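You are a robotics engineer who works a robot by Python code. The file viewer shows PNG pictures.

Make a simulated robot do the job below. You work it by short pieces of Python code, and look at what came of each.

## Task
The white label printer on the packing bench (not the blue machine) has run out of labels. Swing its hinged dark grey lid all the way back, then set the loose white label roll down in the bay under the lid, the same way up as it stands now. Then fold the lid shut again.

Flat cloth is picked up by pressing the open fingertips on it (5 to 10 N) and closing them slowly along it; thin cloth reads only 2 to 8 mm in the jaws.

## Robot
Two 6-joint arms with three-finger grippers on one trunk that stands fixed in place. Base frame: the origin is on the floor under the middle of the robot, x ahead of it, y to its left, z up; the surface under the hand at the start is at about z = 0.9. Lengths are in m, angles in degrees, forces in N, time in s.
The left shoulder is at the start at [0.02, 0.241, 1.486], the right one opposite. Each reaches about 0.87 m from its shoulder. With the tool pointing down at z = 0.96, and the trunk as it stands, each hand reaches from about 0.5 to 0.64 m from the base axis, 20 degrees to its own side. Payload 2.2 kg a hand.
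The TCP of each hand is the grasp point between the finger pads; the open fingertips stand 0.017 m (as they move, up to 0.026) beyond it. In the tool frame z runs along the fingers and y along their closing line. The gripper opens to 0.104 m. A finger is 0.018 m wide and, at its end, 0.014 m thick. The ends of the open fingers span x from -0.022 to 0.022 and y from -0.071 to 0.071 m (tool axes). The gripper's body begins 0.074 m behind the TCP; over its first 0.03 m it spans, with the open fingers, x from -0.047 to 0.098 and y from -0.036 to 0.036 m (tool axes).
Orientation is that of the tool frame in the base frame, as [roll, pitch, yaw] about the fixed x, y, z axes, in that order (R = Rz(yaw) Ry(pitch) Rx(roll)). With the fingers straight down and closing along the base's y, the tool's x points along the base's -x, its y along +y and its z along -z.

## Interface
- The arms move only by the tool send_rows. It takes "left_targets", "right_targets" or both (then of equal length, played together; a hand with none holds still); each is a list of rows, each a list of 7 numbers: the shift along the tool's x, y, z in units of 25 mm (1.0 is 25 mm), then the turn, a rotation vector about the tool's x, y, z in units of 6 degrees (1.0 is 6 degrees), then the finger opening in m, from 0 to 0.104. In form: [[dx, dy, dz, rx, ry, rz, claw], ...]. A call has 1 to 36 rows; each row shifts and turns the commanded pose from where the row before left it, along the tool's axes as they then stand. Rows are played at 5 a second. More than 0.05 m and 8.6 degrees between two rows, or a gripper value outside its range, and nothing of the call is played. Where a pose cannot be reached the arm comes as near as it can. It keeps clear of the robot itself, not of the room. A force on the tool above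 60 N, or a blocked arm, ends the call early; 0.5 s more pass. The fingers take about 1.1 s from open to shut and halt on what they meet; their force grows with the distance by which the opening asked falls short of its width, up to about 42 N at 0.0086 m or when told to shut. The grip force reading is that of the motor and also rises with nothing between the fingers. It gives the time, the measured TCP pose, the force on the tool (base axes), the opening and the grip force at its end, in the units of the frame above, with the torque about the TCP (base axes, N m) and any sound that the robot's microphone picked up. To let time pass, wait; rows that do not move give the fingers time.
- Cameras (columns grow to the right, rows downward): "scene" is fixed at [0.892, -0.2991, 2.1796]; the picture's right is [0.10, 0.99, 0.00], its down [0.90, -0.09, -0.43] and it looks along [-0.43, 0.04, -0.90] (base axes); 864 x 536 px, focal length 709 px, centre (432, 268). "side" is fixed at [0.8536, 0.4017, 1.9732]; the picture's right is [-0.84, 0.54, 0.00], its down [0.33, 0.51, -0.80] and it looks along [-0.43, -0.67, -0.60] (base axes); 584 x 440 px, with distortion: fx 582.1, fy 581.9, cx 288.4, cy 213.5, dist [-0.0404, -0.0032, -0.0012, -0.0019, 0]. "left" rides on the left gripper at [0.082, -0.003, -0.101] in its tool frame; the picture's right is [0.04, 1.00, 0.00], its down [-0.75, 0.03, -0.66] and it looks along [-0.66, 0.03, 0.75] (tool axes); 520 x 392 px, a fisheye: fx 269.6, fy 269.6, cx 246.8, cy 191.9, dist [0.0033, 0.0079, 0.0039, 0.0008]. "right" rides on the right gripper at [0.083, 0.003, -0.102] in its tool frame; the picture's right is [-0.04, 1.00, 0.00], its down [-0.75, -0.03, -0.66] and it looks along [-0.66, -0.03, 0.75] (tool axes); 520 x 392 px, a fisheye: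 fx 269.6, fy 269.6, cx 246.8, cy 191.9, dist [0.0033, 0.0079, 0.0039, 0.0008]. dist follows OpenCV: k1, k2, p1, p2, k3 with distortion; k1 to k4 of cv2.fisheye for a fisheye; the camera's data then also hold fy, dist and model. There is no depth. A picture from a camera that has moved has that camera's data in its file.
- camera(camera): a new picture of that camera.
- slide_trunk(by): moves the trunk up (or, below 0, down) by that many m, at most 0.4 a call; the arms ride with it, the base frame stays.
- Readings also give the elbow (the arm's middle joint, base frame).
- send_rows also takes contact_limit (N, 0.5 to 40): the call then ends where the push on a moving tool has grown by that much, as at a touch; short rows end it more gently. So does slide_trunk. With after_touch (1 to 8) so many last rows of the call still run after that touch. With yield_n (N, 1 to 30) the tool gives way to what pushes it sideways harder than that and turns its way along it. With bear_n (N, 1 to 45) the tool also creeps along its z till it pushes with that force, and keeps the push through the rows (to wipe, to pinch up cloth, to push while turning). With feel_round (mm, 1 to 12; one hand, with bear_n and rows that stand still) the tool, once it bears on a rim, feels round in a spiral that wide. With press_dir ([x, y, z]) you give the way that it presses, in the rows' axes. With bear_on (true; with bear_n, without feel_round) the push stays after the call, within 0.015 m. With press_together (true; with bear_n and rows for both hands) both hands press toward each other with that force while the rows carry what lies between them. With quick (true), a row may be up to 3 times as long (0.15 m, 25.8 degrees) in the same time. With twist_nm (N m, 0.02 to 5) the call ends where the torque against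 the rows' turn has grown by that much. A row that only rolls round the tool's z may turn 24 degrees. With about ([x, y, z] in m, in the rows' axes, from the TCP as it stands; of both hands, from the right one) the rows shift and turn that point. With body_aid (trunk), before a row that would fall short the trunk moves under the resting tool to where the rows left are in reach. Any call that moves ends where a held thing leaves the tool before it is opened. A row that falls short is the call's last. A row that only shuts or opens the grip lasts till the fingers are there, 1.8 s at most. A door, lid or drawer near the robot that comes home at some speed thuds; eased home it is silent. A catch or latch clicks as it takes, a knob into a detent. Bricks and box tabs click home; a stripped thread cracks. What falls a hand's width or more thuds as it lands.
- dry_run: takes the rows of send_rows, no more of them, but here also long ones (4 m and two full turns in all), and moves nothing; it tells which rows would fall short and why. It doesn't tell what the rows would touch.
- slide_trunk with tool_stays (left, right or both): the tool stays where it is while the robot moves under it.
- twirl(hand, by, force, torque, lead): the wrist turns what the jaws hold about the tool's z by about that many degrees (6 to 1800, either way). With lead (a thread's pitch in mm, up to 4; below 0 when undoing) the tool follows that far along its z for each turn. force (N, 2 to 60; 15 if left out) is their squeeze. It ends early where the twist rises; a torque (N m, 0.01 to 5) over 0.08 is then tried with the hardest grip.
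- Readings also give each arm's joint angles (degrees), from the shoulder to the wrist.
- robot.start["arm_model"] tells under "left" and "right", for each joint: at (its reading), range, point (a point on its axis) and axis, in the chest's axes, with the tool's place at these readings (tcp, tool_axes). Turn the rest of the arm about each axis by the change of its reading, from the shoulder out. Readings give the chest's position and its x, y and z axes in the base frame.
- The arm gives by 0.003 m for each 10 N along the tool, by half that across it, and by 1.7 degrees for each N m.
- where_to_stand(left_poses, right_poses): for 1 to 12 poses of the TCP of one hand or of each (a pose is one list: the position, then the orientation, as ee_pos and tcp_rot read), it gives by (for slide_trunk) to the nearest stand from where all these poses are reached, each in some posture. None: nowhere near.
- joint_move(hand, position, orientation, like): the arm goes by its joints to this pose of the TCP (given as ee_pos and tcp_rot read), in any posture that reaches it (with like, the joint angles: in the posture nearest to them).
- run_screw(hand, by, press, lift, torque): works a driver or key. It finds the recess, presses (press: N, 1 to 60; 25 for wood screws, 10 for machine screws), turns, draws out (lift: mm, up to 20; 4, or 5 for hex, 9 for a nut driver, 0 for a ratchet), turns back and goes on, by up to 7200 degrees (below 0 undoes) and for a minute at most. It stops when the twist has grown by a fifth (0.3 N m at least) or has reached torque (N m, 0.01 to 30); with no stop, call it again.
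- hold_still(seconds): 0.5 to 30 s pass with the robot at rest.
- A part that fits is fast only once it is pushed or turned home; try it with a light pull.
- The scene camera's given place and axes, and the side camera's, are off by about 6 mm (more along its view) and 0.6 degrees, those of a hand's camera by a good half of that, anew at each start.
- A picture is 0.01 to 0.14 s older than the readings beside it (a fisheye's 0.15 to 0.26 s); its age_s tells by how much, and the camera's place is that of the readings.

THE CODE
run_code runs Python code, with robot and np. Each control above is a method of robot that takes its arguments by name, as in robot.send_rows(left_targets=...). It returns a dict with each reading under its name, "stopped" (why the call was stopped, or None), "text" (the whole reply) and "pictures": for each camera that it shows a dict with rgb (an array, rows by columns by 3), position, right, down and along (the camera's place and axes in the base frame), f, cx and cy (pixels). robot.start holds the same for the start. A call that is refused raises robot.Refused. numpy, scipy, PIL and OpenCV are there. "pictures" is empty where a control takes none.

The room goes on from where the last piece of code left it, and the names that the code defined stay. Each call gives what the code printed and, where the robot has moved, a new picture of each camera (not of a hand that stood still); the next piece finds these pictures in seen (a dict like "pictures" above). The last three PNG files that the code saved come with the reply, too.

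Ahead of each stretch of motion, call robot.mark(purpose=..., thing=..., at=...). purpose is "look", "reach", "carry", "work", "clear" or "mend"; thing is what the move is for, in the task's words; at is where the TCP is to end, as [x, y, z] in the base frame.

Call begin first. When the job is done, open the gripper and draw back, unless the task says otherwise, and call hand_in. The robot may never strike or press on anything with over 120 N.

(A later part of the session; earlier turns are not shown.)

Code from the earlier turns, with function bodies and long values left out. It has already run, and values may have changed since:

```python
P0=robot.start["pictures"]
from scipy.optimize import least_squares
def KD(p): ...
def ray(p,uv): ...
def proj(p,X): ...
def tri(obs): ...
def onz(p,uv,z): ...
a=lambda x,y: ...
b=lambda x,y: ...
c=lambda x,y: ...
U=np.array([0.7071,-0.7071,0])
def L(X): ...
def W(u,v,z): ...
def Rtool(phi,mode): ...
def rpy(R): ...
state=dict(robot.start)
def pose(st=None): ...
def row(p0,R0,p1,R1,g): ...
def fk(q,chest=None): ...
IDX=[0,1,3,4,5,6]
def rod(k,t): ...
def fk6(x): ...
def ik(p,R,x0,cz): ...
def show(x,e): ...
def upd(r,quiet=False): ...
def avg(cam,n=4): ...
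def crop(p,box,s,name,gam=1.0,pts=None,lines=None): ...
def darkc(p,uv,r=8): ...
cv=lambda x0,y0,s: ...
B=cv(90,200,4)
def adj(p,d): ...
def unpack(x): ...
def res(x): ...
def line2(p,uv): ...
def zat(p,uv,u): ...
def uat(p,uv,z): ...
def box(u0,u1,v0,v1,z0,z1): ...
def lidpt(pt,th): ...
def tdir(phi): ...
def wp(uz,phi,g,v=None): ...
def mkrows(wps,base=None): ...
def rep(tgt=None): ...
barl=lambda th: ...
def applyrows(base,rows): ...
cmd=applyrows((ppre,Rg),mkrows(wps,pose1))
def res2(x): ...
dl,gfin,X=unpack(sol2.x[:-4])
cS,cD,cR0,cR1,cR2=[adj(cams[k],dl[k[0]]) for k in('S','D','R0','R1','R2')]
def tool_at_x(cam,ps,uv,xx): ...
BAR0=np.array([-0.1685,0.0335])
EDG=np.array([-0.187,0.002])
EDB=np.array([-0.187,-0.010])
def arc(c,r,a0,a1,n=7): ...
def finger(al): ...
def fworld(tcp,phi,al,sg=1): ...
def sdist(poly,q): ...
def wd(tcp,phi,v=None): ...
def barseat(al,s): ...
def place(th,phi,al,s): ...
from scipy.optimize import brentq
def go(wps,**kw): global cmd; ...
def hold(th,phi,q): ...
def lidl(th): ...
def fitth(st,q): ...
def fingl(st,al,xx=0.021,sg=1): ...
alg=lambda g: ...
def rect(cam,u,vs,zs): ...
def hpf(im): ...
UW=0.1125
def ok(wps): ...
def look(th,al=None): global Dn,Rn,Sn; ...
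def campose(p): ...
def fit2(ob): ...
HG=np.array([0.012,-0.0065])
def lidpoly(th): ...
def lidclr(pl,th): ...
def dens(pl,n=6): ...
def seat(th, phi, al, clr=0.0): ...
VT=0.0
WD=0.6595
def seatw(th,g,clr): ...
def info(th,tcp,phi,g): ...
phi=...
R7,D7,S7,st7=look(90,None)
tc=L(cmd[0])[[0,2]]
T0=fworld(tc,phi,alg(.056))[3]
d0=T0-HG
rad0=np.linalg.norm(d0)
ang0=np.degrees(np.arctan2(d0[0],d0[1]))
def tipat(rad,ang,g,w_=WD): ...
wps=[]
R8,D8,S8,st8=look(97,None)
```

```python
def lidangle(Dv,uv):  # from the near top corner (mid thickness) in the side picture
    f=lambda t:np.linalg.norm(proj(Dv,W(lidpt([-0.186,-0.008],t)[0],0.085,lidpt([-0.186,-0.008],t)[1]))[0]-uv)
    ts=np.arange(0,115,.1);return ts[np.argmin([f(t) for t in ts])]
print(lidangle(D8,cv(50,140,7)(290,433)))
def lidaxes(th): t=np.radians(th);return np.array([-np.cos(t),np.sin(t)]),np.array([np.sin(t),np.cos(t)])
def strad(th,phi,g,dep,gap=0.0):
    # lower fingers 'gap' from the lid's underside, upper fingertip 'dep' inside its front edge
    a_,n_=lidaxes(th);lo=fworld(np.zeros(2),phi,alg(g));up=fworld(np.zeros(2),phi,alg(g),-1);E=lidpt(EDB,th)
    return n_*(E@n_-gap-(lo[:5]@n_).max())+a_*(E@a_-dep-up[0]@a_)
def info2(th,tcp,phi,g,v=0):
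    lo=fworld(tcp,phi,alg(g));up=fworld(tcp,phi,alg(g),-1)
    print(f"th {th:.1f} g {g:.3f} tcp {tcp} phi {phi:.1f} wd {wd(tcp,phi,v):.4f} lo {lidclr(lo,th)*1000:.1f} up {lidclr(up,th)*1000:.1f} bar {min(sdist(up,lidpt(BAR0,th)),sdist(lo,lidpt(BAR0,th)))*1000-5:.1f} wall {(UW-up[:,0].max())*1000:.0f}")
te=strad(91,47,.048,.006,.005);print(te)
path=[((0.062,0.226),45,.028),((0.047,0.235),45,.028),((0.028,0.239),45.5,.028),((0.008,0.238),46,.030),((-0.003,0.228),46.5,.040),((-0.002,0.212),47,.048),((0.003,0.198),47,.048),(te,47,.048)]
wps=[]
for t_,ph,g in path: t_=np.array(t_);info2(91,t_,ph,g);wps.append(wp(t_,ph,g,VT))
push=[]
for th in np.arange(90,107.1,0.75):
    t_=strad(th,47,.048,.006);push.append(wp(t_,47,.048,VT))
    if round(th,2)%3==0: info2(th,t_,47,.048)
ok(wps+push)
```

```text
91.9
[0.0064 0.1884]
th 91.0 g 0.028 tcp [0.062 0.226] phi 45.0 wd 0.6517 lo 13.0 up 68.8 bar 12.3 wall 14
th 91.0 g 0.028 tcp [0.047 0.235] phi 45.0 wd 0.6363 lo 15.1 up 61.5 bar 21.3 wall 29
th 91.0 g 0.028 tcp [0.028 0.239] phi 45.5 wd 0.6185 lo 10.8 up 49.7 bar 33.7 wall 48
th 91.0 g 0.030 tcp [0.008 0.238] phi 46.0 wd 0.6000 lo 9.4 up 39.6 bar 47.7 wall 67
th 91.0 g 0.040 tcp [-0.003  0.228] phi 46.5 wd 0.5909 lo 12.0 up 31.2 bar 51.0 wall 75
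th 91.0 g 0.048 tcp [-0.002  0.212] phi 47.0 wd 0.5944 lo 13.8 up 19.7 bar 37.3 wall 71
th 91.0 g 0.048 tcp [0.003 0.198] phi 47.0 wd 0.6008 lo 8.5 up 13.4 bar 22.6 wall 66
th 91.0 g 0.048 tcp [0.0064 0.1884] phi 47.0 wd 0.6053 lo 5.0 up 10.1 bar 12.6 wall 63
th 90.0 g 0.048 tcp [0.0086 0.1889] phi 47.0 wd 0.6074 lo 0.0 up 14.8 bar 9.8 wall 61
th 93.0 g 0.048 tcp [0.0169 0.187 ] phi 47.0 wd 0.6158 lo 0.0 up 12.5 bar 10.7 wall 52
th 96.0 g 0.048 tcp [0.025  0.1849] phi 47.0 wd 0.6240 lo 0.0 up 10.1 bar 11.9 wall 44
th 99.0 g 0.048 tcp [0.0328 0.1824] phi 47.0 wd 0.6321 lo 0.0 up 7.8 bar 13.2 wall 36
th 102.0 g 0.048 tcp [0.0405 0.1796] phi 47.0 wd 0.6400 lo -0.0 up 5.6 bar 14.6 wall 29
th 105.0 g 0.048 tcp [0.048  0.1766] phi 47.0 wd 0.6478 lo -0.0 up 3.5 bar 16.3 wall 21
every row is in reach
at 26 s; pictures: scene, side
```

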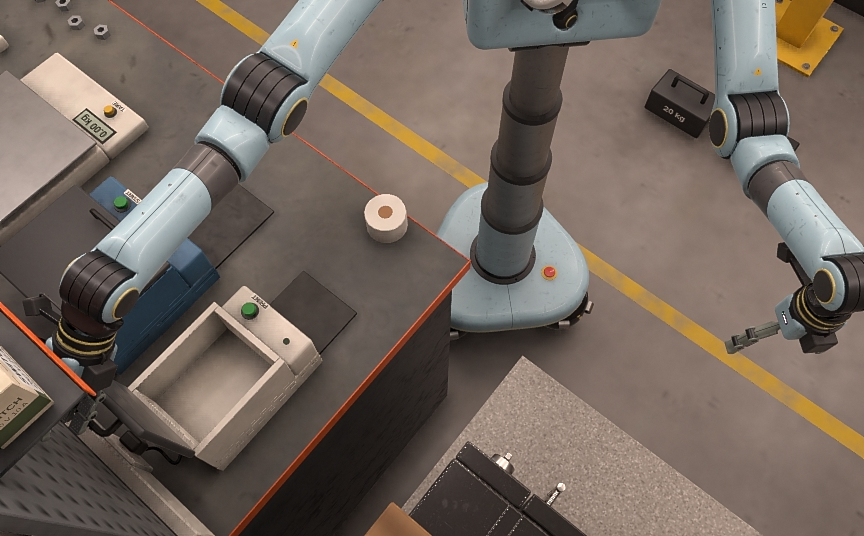

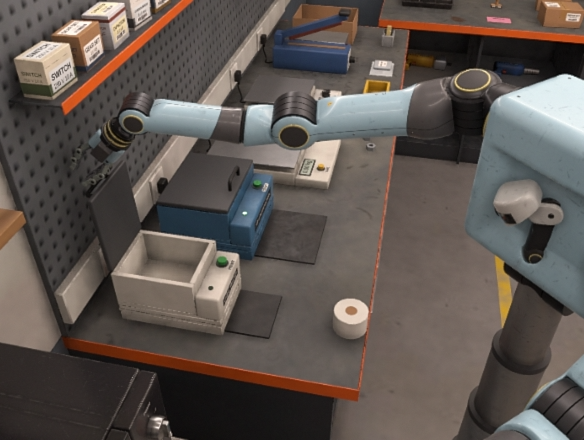

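```python
r=go(wps[:6])
r=go(wps[6:]+push,contact_limit=2.5)
R9,D9,S9,st9=look(100,None)
crop(R9,(130,0,480,300),3,'a.png',0.55)
crop(D9,(50,140,170,290),7,'b.png',0.55,lines=lidl(100))
crop(S9,(60,340,210,470),7,'c.png',0.55,lines=lidl(100))
```

```text
t: 27.6
right_ee_pos: [0.5963, -0.6987, 1.2751]
right_tcp_rot: [-137.0, 0.0, -134.7]
right_force: [0.4, 0.6, 0.3]
right_ft_torque: [0.01, 0.0, 0.0]
right_opening: 0.0486
right_finger_force: 0.0
right_joint angles: [44.6, 44.0, 0.0, 63.3, 15.2, -73.8, -66.2]
right_elbow: [0.2132, -0.4789, 1.3306]
right joints allow a turn about the tool's z of: [230.0, -100.0]
trunk travel left (down, up): [-0.678, 0.064]
chest position: [0.0006, -0.0001, 1.485]
chest axes: [[1.0, 0.0, -0.0014], [0.0, 1.0, 0.0001], [0.0014, -0.0001, 1.0]]
L [-0.0021  0.0011  0.2131] phi 47.0 F(u,v,z) [-0.1414  0.7071  0.3   ]
err mm [-0.1213  1.1314  1.1   ] deg [-0.     -0.2046 -0.2194]
t: 32.3
right_ee_pos: [0.6218, -0.7248, 1.2435]
right_tcp_rot: [-137.0, 0.0, -134.7]
right_force: [-0.4, 0.0, -0.5]
right_ft_torque: [-0.02, 0.0, -0.01]
right_opening: 0.0486
right_finger_force: 0.1
right_joint angles: [52.9, 40.4, 0.0, 45.0, 11.0, -62.7, -71.7]
right_elbow: [0.2466, -0.4633, 1.35]
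right joints allow a turn about the tool's z of: [240.0, -100.0]
trunk travel left (down, up): [-0.676, 0.066]
chest position: [0.0007, -0.0002, 1.485]
chest axes: [[1.0, 0.0, -0.0014], [0.0, 1.0, 0.0001], [0.0014, -0.0001, 1.0]]
stopped in row 18 (right hand): the force on the tool changed by as much as was asked; the commanded pose now lies on the row's line, as far along as the tool got
L [0.0344 0.0007 0.1815] phi 47.0 F(u,v,z) [-0.2828 -0.2828 -0.5   ]
err mm [-17.3048   0.7071   6.5728] deg [-0.     -0.2046 -0.2194]
at 32 s; pictures: scene, right, side, a.png, b.png, c.png
```

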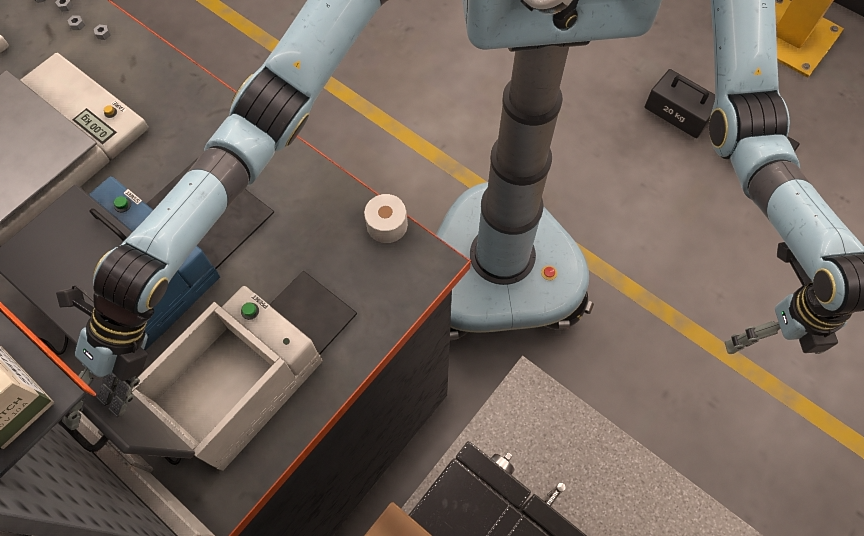

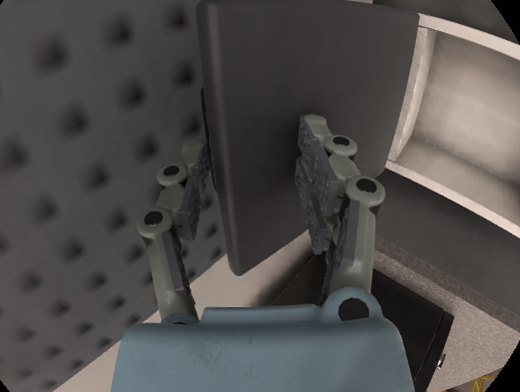

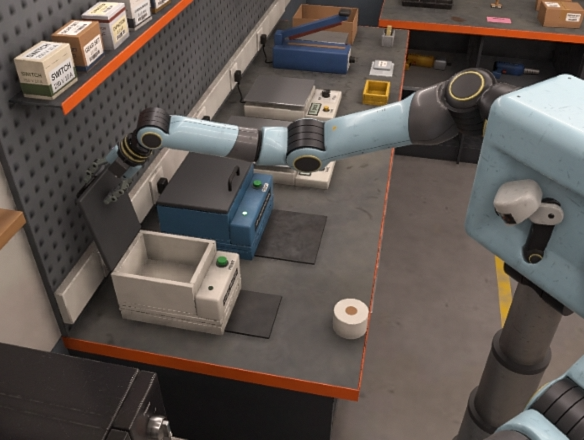

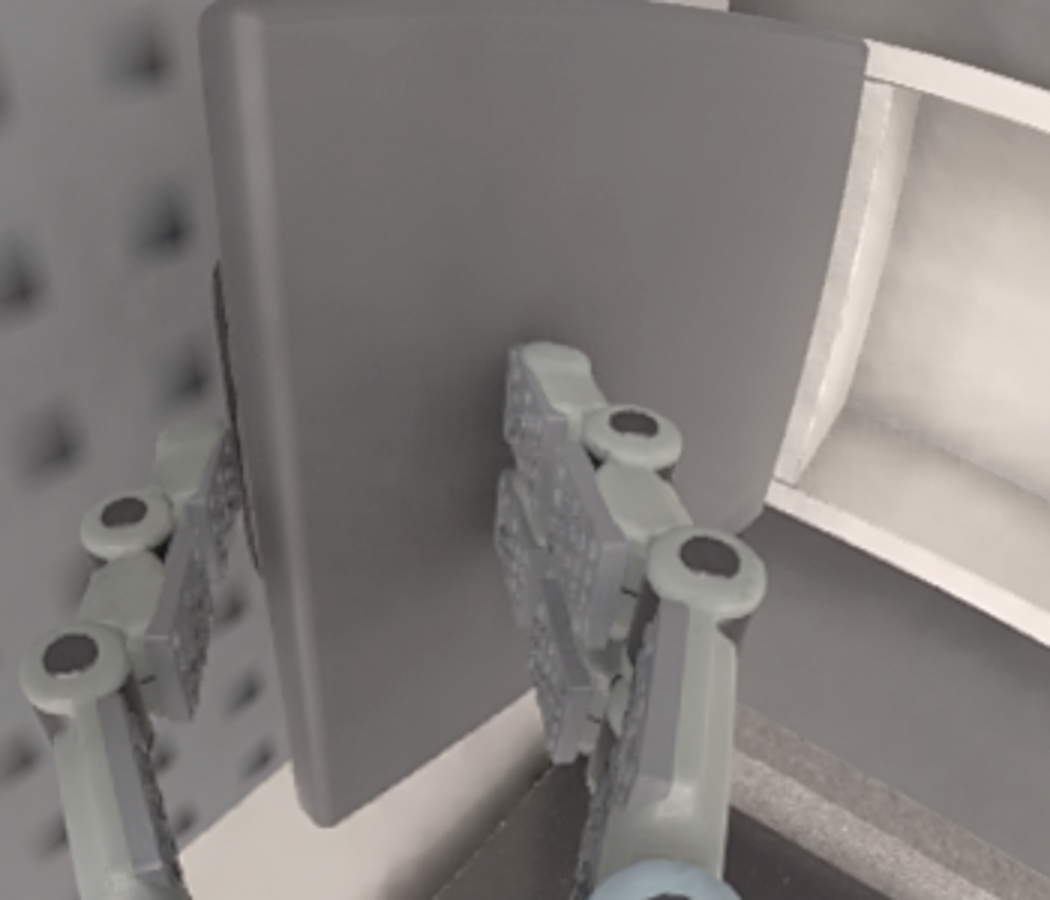

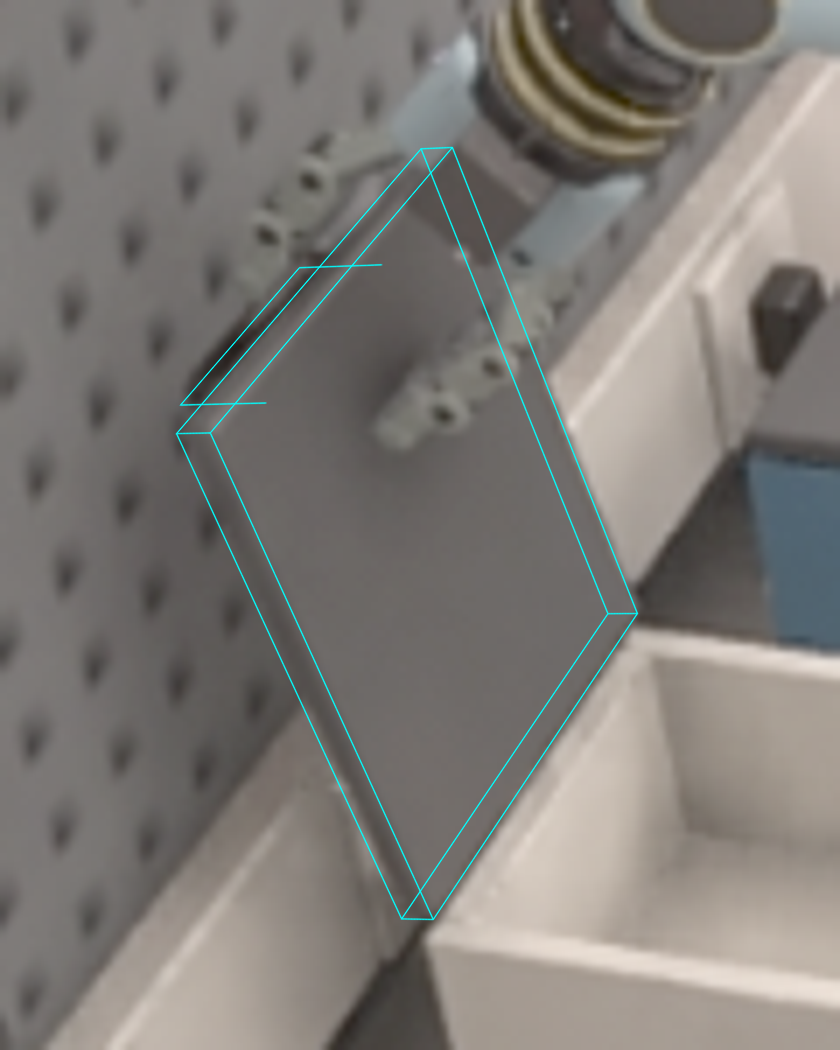

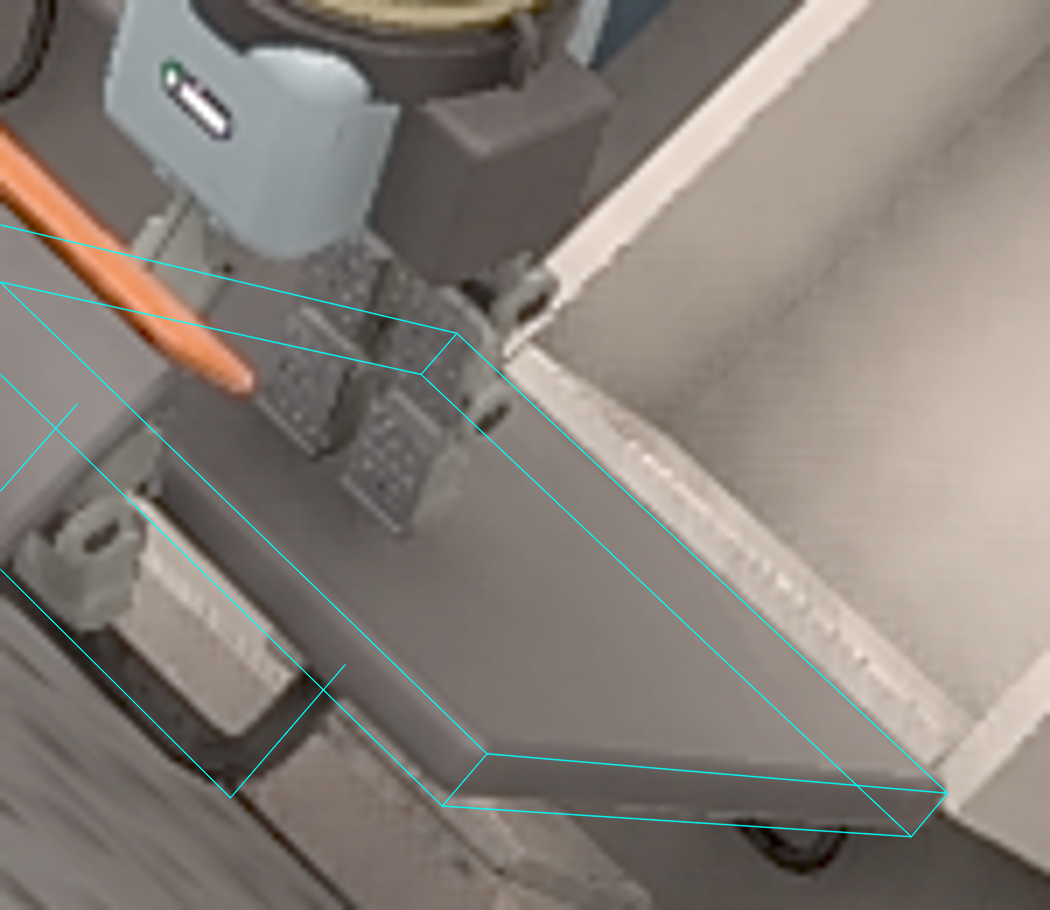

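```python
sc=cv(345,175,10)
rim=[(cS,sc(*q)) for q in[(193,375),(613,368),(405,187),(400,557),(250,248),(555,243),(552,505),(250,500)]]+[(cD,B(*q)) for q in[(975,445),(1116,445),(1046,393),(1045,496)]]
def rr(x):
    o=[np.linalg.norm(onz(c_,uv,x[2])[:2]-x[:2])-x[3] for c_,uv in rim]
    o+=[np.linalg.norm(onz(c_,uv,x[4])[:2]-x[:2])-x[3] for c_,uv in[(cS,sc(420,683)),(cD,B(1040,557))]]
    return o
s_=least_squares(rr,[.21,-.32,.955,.041,.9]);print(s_.x,np.round(s_.fun*1000,1));ROLL=s_.x[:3];print(L(ROLL))
from scipy.interpolate import PchipInterpolator,CubicSpline
def smooth(knots,n):
    # knots: rows of (u,v,z,phi,g); eased spline by arc length
    K=np.array(knots,float);s=np.r_[0,np.cumsum(np.linalg.norm(np.diff(K[:,:3],axis=0),axis=1))];f=PchipInterpolator(s,K)
    t=(np.arange(n)+.5)/n;vel=np.minimum(1,np.minimum(t,1-t)/0.25);ss=np.cumsum(vel)/vel.sum()*s[-1]
    return [wp(k[[0,2]],k[3],float(np.clip(k[4],0,.104)),k[1]) for k in f(ss)]
c0=L(cmd[0]);lr=L(ROLL)
wps=smooth([[*c0,47,.048],[c0[0]-.006,0,c0[2]+.014,47,.048],[c0[0]-.04,0,c0[2]+.024,49,.052],[-0.2,-.002,0.16,62,.085],[-0.42,-.004,0.04,82,.104],[lr[0]+.012,lr[1],lr[2]+.075,89.5,.104],[lr[0],lr[1],lr[2]+.05,90,.104]],22)
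x=np.array(state['right_joint angles'])[IDX]
for i,(p,R,g) in enumerate(wps):
    x,e=ik(p,R,x,1.485);l=L(p);ph=np.degrees(np.arctan2(-R[2,2],R[:,2]@U))
    print(l,round(g,3),show(x,e),round(lidclr(fworld(l[[0,2]],ph,alg(g),-1),100),4))
ok(wps)
LH=np.array(state['left_ee_pos'])
lines=[[LH+[dx,dy,0],LH+[dx,dy,-0.19]] for dx in(-.03,.03) for dy in(-.075,.075)]
crop(S9,(400,250,864,536),2,'a.png',1,lines=lines)
crop(P0['left'],(0,0,520,392),2,'b.png',1,lines=lines)
```

```text
[ 0.2084 -0.3217  0.9534  0.0418  0.8993] [-0.1 -0.4  0.3 -0.5  0.4 -0.4  0.5 -0.7  0.6 -0.  -0.1  0.3  0.1 -0.1]
[-0.543  -0.0066 -0.1086]
[0.0334 0.0005 0.1855] 0.048 [ 53  40  45  11 -63 -72] m=43 0.0079
[0.0287 0.     0.1952] 0.048 [ 52  41  48  11 -65 -71] m=46 0.0102
[ 0.0136 -0.      0.2025] 0.049 [ 49  42  55  13 -70 -69] m=45 0.011
[-0.0129 -0.      0.2054] 0.053 [ 43  44  64  16 -76 -66] m=39 0.0214
[-0.0449 -0.0002  0.2027] 0.058 [ 37  46  74  20 -82 -61] m=33 0.0449
[-0.0844 -0.0005  0.1952] 0.065 [ 30  50  83  25 -87 -55] m=28 0.0779
[-0.1239 -0.001   0.1846] 0.073 [ 23  53  92  30 -90 -49] m=25 0.1114
[-0.1628 -0.0016  0.1724] 0.08 [ 17  57  99  35 -92 -42] m=23 0.1441
[-0.2005 -0.002   0.1598] 0.085 [ 11  60 106  40 -93 -35] m=22 0.1762
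[-0.2371 -0.0023  0.1457] 0.089 [  5  64 111  45 -92 -29] m=23 0.207
[-0.2729 -0.0026  0.1285] 0.094 [ -1  67 116  48 -91 -23] m=24 0.2365
[-0.3081 -0.0029  0.1091] 0.097 [ -6  68 120  50 -90 -18] m=24 0.2651
[-0.3429 -0.0032  0.0881] 0.101 [-10  67 123  51 -89 -15] m=21 0.2933
[-0.3773 -0.0035  0.0666] 0.103 [-14  65 126  50 -90 -13] m=18 0.3215
[-0.4114 -0.0039  0.0452] 0.104 [-17  60 128  48 -92 -13] m=16 0.3507
[-0.4469 -0.0045  0.025 ] 0.104 [-20  54 130  44 -94 -14] m=14 0.3839
[-0.4839 -0.0056  0.0049] 0.104 [-23  47 132  40 -97 -15] m=12 0.4201
[-0.5111 -0.0063 -0.0135] 0.104 [-25  41 133  35 -98 -19] m=11 0.4479
[-0.5282 -0.0066 -0.03  ] 0.104 [-27  36 132  31 -98 -22] m=12 0.4661
[-0.5372 -0.0066 -0.0446] 0.104 [-28  32 131  28 -98 -25] m=13 0.4758
[-0.5416 -0.0066 -0.0551] 0.104 [-29  30 130  26 -97 -27] m=14 0.4808
[-0.5429 -0.0066 -0.0586] 0.104 [-29  29 129  25 -97 -27] m=15 0.4824
every row is in reach
at 32 s; pictures: scene, side, a.png, b.png
```

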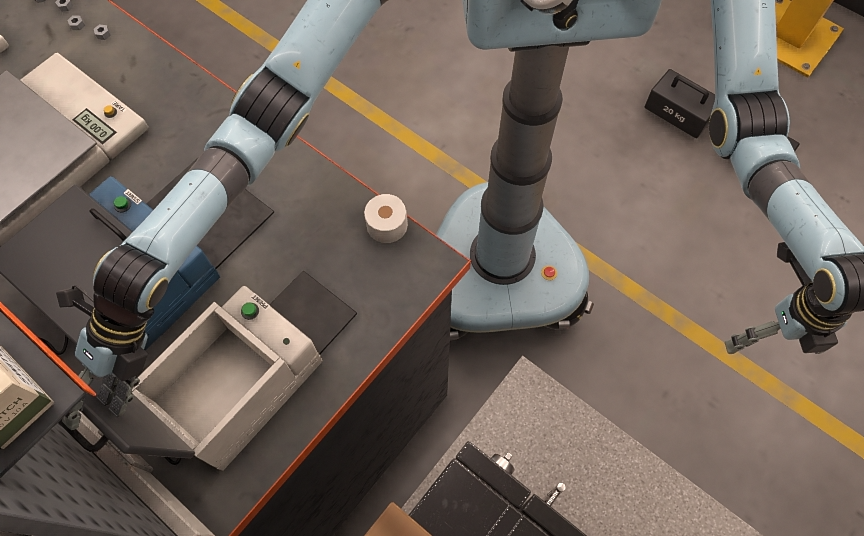

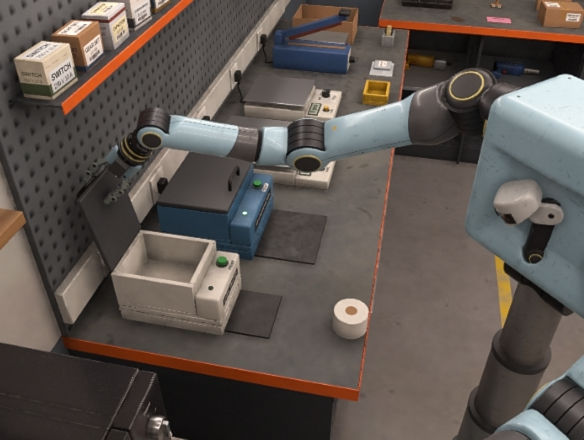

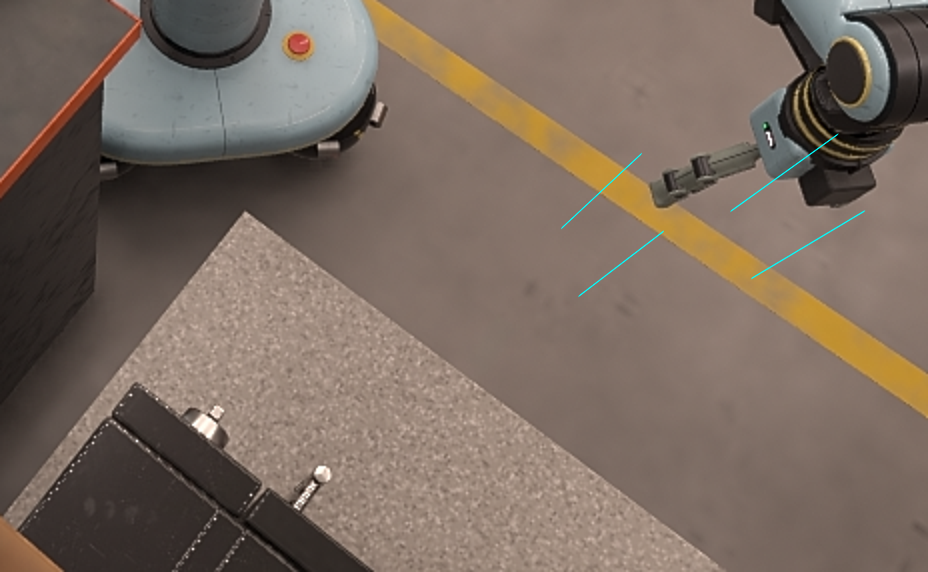

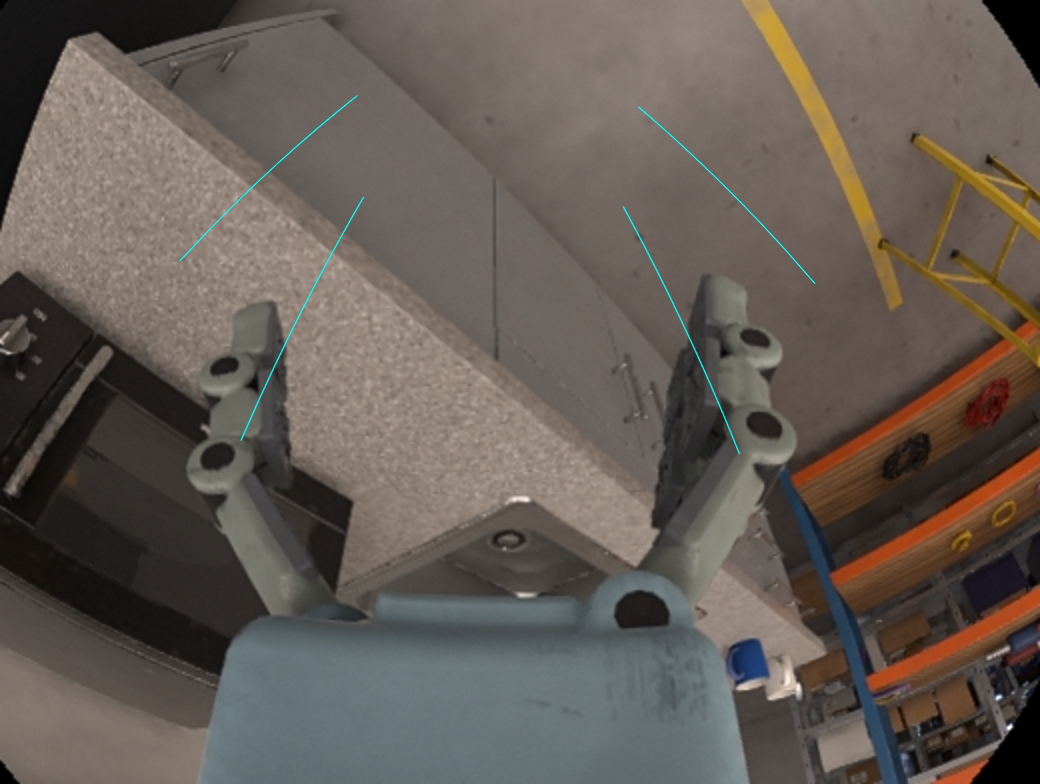

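```python
robot.mark(purpose="reach",thing="loose white label roll",at=[float(v) for v in ROLL+[0,0,-0.003]])
r=go(wps)
R10=adj(avg('right'),dl['R']);D10=adj(avg('side'),dl['D']);S10=adj(avg('scene'),dl['S']);st10=dict(state)
circ=lambda c,r_:[np.array(c)+r_*np.array([np.cos(t),np.sin(t),0]) for t in np.linspace(0,2*np.pi,37)]
crop(R10,(100,0,440,260),3,'a.png',1,lines=[circ(ROLL,.0418),circ(ROLL,.0146)])
crop(D10,(50,140,260,345),5,'b.png',0.7,lines=lidl(100))
```

```text
t: 37.3
right_ee_pos: [0.2086, -0.3208, 1.0018]
right_tcp_rot: [-179.8, 0.0, -135.3]
right_force: [-0.2, -0.6, -0.2]
right_ft_torque: [0.0, 0.01, 0.02]
right_opening: 0.1039
right_finger_force: 0.0
right_joint angles: [-28.5, 28.2, 0.0, 129.5, 24.6, -97.0, -27.1]
right_elbow: [-0.0998, -0.4018, 1.2044]
right joints allow a turn about the tool's z of: [200.0, -140.0]
trunk travel left (down, up): [-0.676, 0.066]
chest position: [0.0016, 0.0002, 1.4831]
chest axes: [[1.0, 0.0, -0.0013], [0.0, 1.0, 0.0001], [0.0013, -0.0001, 1.0]]
L [-0.5435 -0.0058 -0.0602] phi 89.8 F(u,v,z) [ 0.2828 -0.5657 -0.2   ]
err mm [-0.5339  0.7925 -1.6161] deg [0.2    0.0005 0.3   ]
at 37 s; pictures: scene, right, side, a.png, b.png
```

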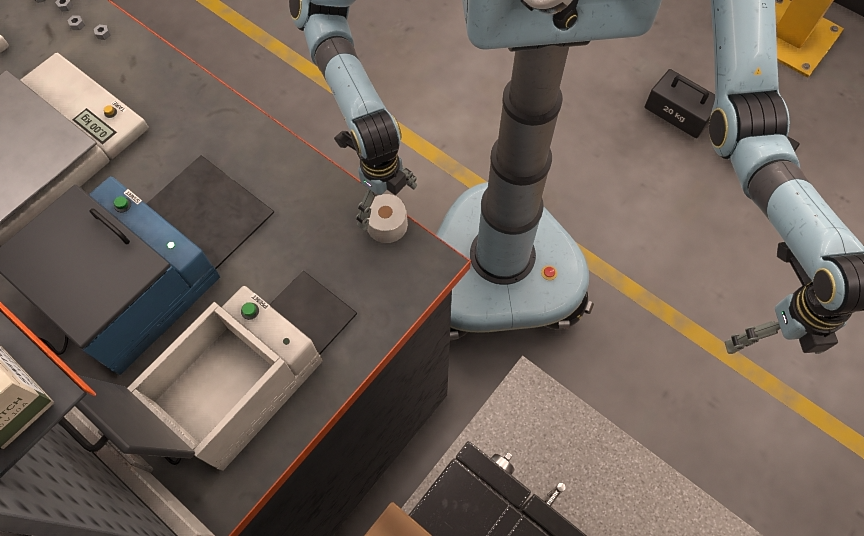

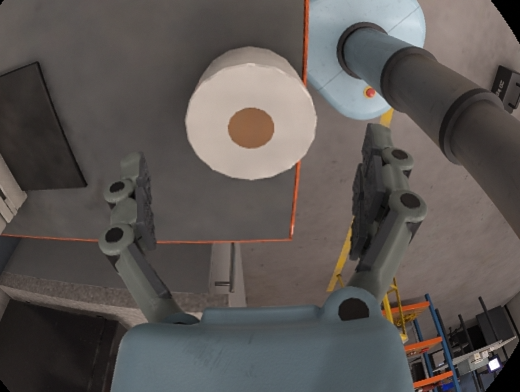

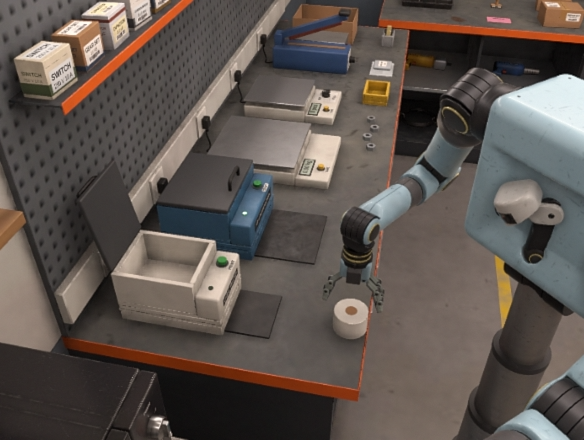

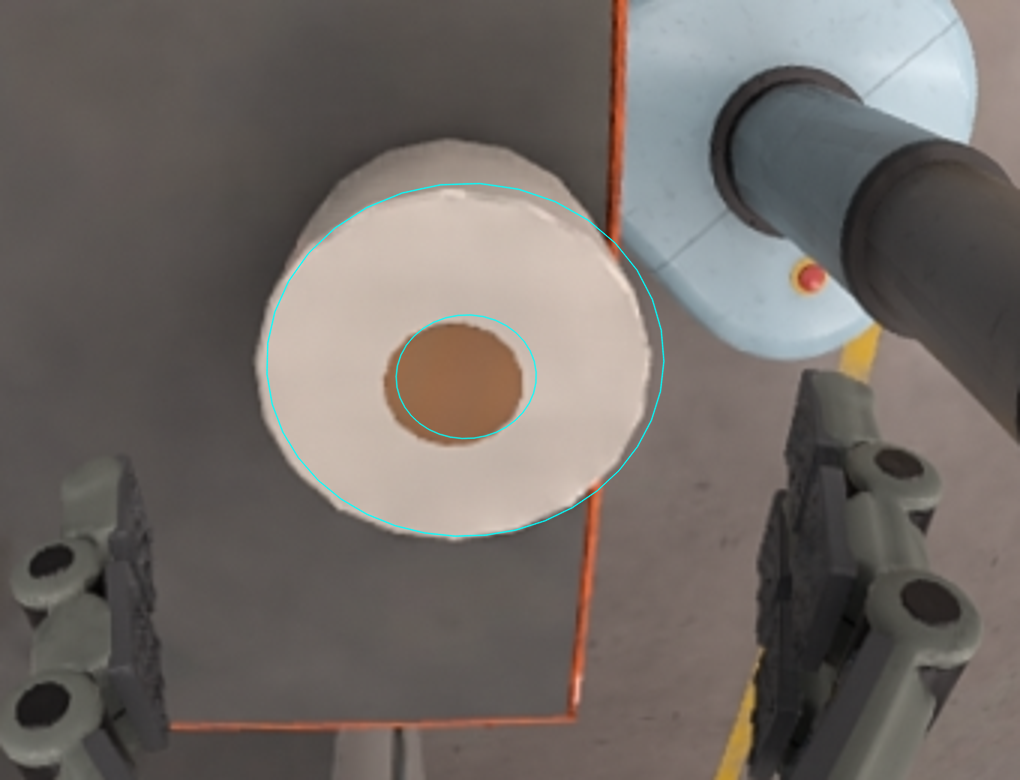

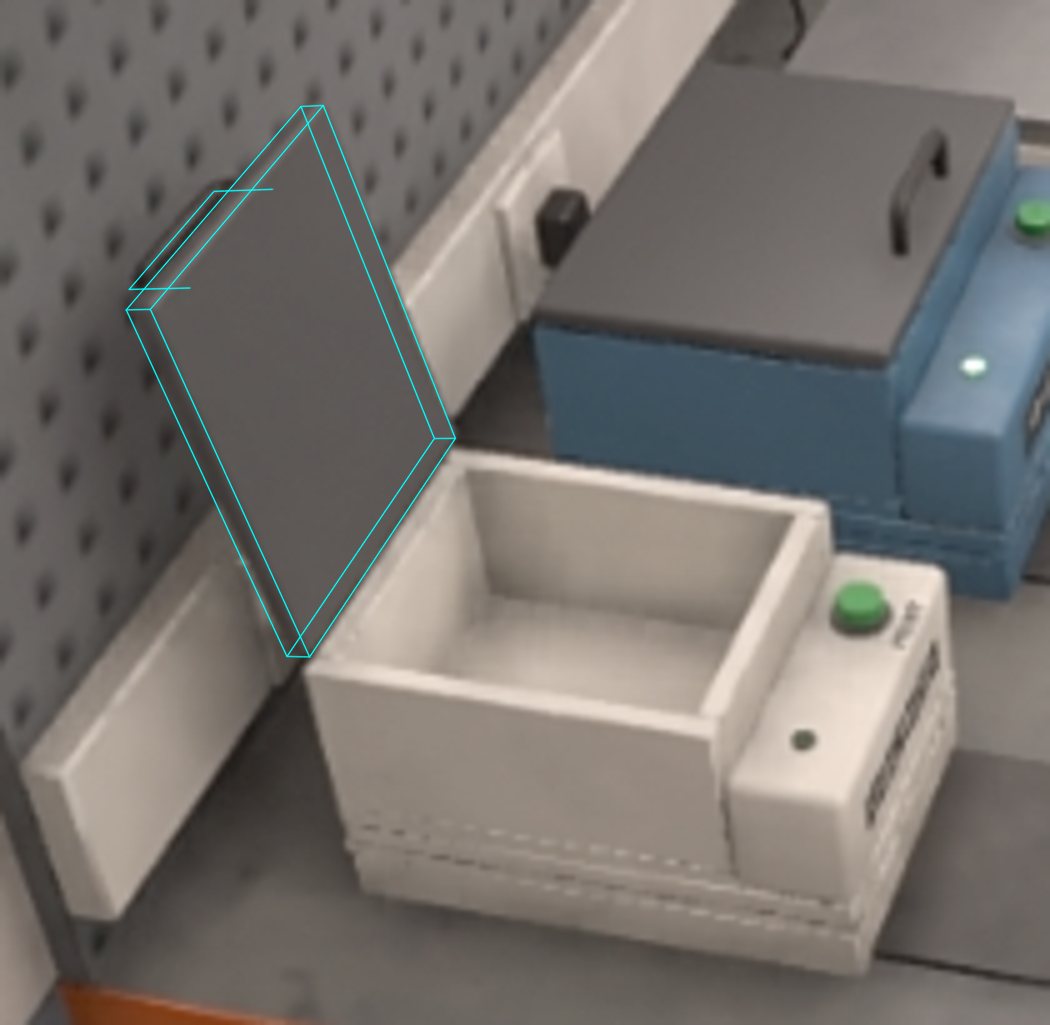

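```python
c0=L(cmd[0]);tg=np.array([-0.5408,-0.0062,-0.1125])
wps=[wp((c0+(tg-c0)*s)[[0,2]]+np.array([(tg[0]-c0[0])*(min(1,2*s)-s),0]),90,.104,tg[1]) for s in(.15,.42,.7,.9,1)]
wps+=[wp(tg[[0,2]],90,g,tg[1]) for g in(.09,.076)]
r=go(wps)
R11=adj(avg('right'),dl['R']);D11=adj(avg('side'),dl['D'])
crop(D11,(305,240,405,350),8,'b.png',0.8)
```

```text
t: 40.0
right_ee_pos: [0.2133, -0.3221, 0.949]
right_tcp_rot: [179.8, -0.1, -135.3]
right_force: [-0.8, -0.9, -0.8]
right_mean force: [0.1, 0.07, 0.36]
right_ft_torque: [0.02, 0.02, 0.01]
right_opening: 0.0847
right_finger_force: 34.8
right_joint angles: [-27.7, 22.3, 0.0, 120.1, 19.6, -90.5, -33.7]
right_elbow: [-0.1009, -0.3713, 1.1892]
right joints allow a turn about the tool's z of: [200.0, -130.0]
trunk travel left (down, up): [-0.676, 0.066]
chest position: [0.0018, 0.0002, 1.4831]
chest axes: [[1.0, 0.0, -0.0014], [0.0, 1.0, 0.0002], [0.0014, -0.0002, 1.0]]
L [-0.5392 -0.0034 -0.113 ] phi 90.2 F(u,v,z) [ 0.0707 -1.2021 -0.8   ]
err mm [ 1.5552  2.8058 -0.5   ] deg [-0.2003  0.0995  0.3002]
at 40 s; pictures: scene, right, side, b.png
```

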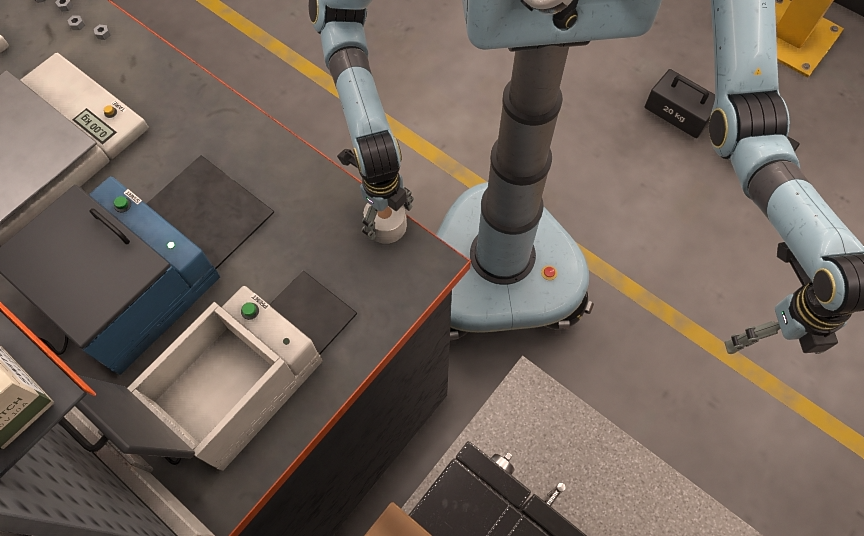

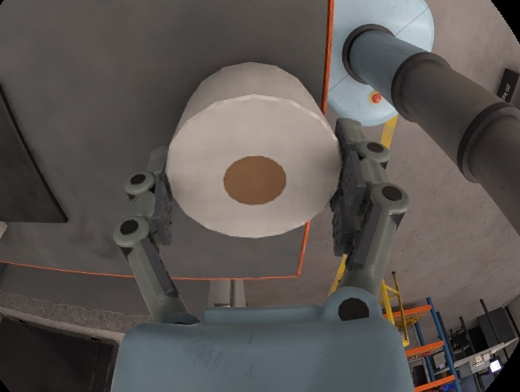

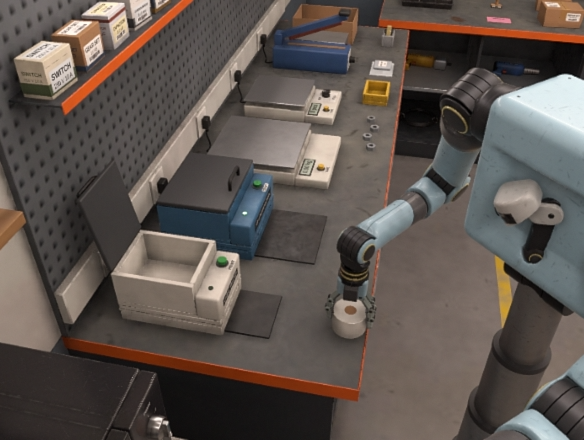

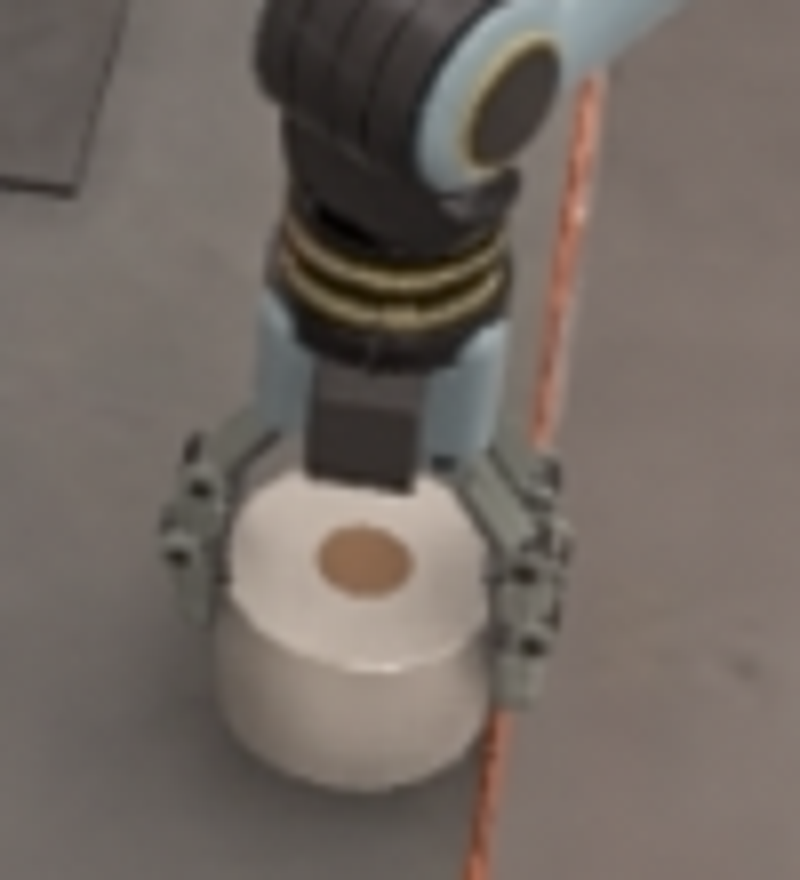

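```python
c0=L(cmd[0]);G=.076
wps=smooth([[*c0,90,G],[c0[0]+.003,c0[1],-0.085,90,G],[-0.47,-.005,-0.015,90,G],[-0.31,-.001,0.062,90,G],[-0.2,.001,0.082,90,G],[-0.095,.002,0.088,90,G]],24)
x=np.array(state['right_joint angles'])[IDX]
for i,(p,R,g) in enumerate(wps):
    x,e=ik(p,R,x,1.484)
    if i%3==2: print(L(p),show(x,e))
print(wd(np.array([-0.095,0.088]),90,.002))
if ok(wps):
    robot.mark(purpose="carry",thing="white label roll into the printer's bay",at=[float(v) for v in W(-0.095,.002,-0.046)])
    r=go(wps)
    R12=adj(avg('right'),dl['R']);D12=adj(avg('side'),dl['D']);S12=adj(avg('scene'),dl['S'])
    p,_=pose()
    crop(D12,(70,130,260,345),5,'b.png',0.8,lines=box(-0.175,-0.001,-0.0675,0.0745,-0.096,-0.011)+[circ([p[0],p[1],0.966],.042)])
    crop(R12,(80,0,440,280),3,'a.png',0.8,lines=box(-0.175,-0.001,-0.0675,0.0745,-0.096,-0.011))
```

```text
[-0.5388 -0.0062 -0.0904] [-28  25 124  22 -93 -31] m=20
[-0.5028 -0.0056 -0.039 ] [-24  38 127  34 -96 -23] m=17
[-0.4303 -0.0041  0.0107] [-16  53 123  50 -95 -19] m=20
[-0.3506 -0.002   0.049 ] [ -3  56 111  57 -99 -27] m=16
[-0.2677 -0.0001  0.0719] [  13   51   95   52 -105  -41] m=10
[-0.1816  0.0012  0.0836] [  31   44   71   39 -107  -59] m=8
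[-0.1167  0.0019  0.0876] [  49   39   44   25 -100  -73] m=15
[-0.095  0.002  0.088] [ 60  38  28  18 -93 -78] m=22
0.6548928014515616
every row is in reach
t: 45.2
right_ee_pos: [0.5316, -0.6336, 1.1506]
right_tcp_rot: [179.8, -0.1, -135.3]
right_force: [0.1, -0.1, -0.3]
right_ft_torque: [0.0, 0.02, 0.02]
right_opening: 0.0851
right_finger_force: 36.1
right_joint angles: [59.4, 38.0, 0.0, 28.9, 18.3, -93.8, -77.4]
right_elbow: [0.2679, -0.4546, 1.3702]
right joints allow a turn about the tool's z of: [250.0, -90.0]
trunk travel left (down, up): [-0.676, 0.066]
chest position: [0.0017, -0.0006, 1.4838]
chest axes: [[1.0, 0.0, -0.0016], [0.0, 1.0, 0.0003], [0.0016, -0.0003, 1.0]]
L [-0.0939  0.0014  0.0886] phi 90.2 F(u,v,z) [ 0.1414 -0.     -0.3   ]
err mm [ 1.0953 -0.5858  0.6   ] deg [-0.2003  0.0995  0.3002]
at 45 s; pictures: scene, right, side, b.png, a.png
```

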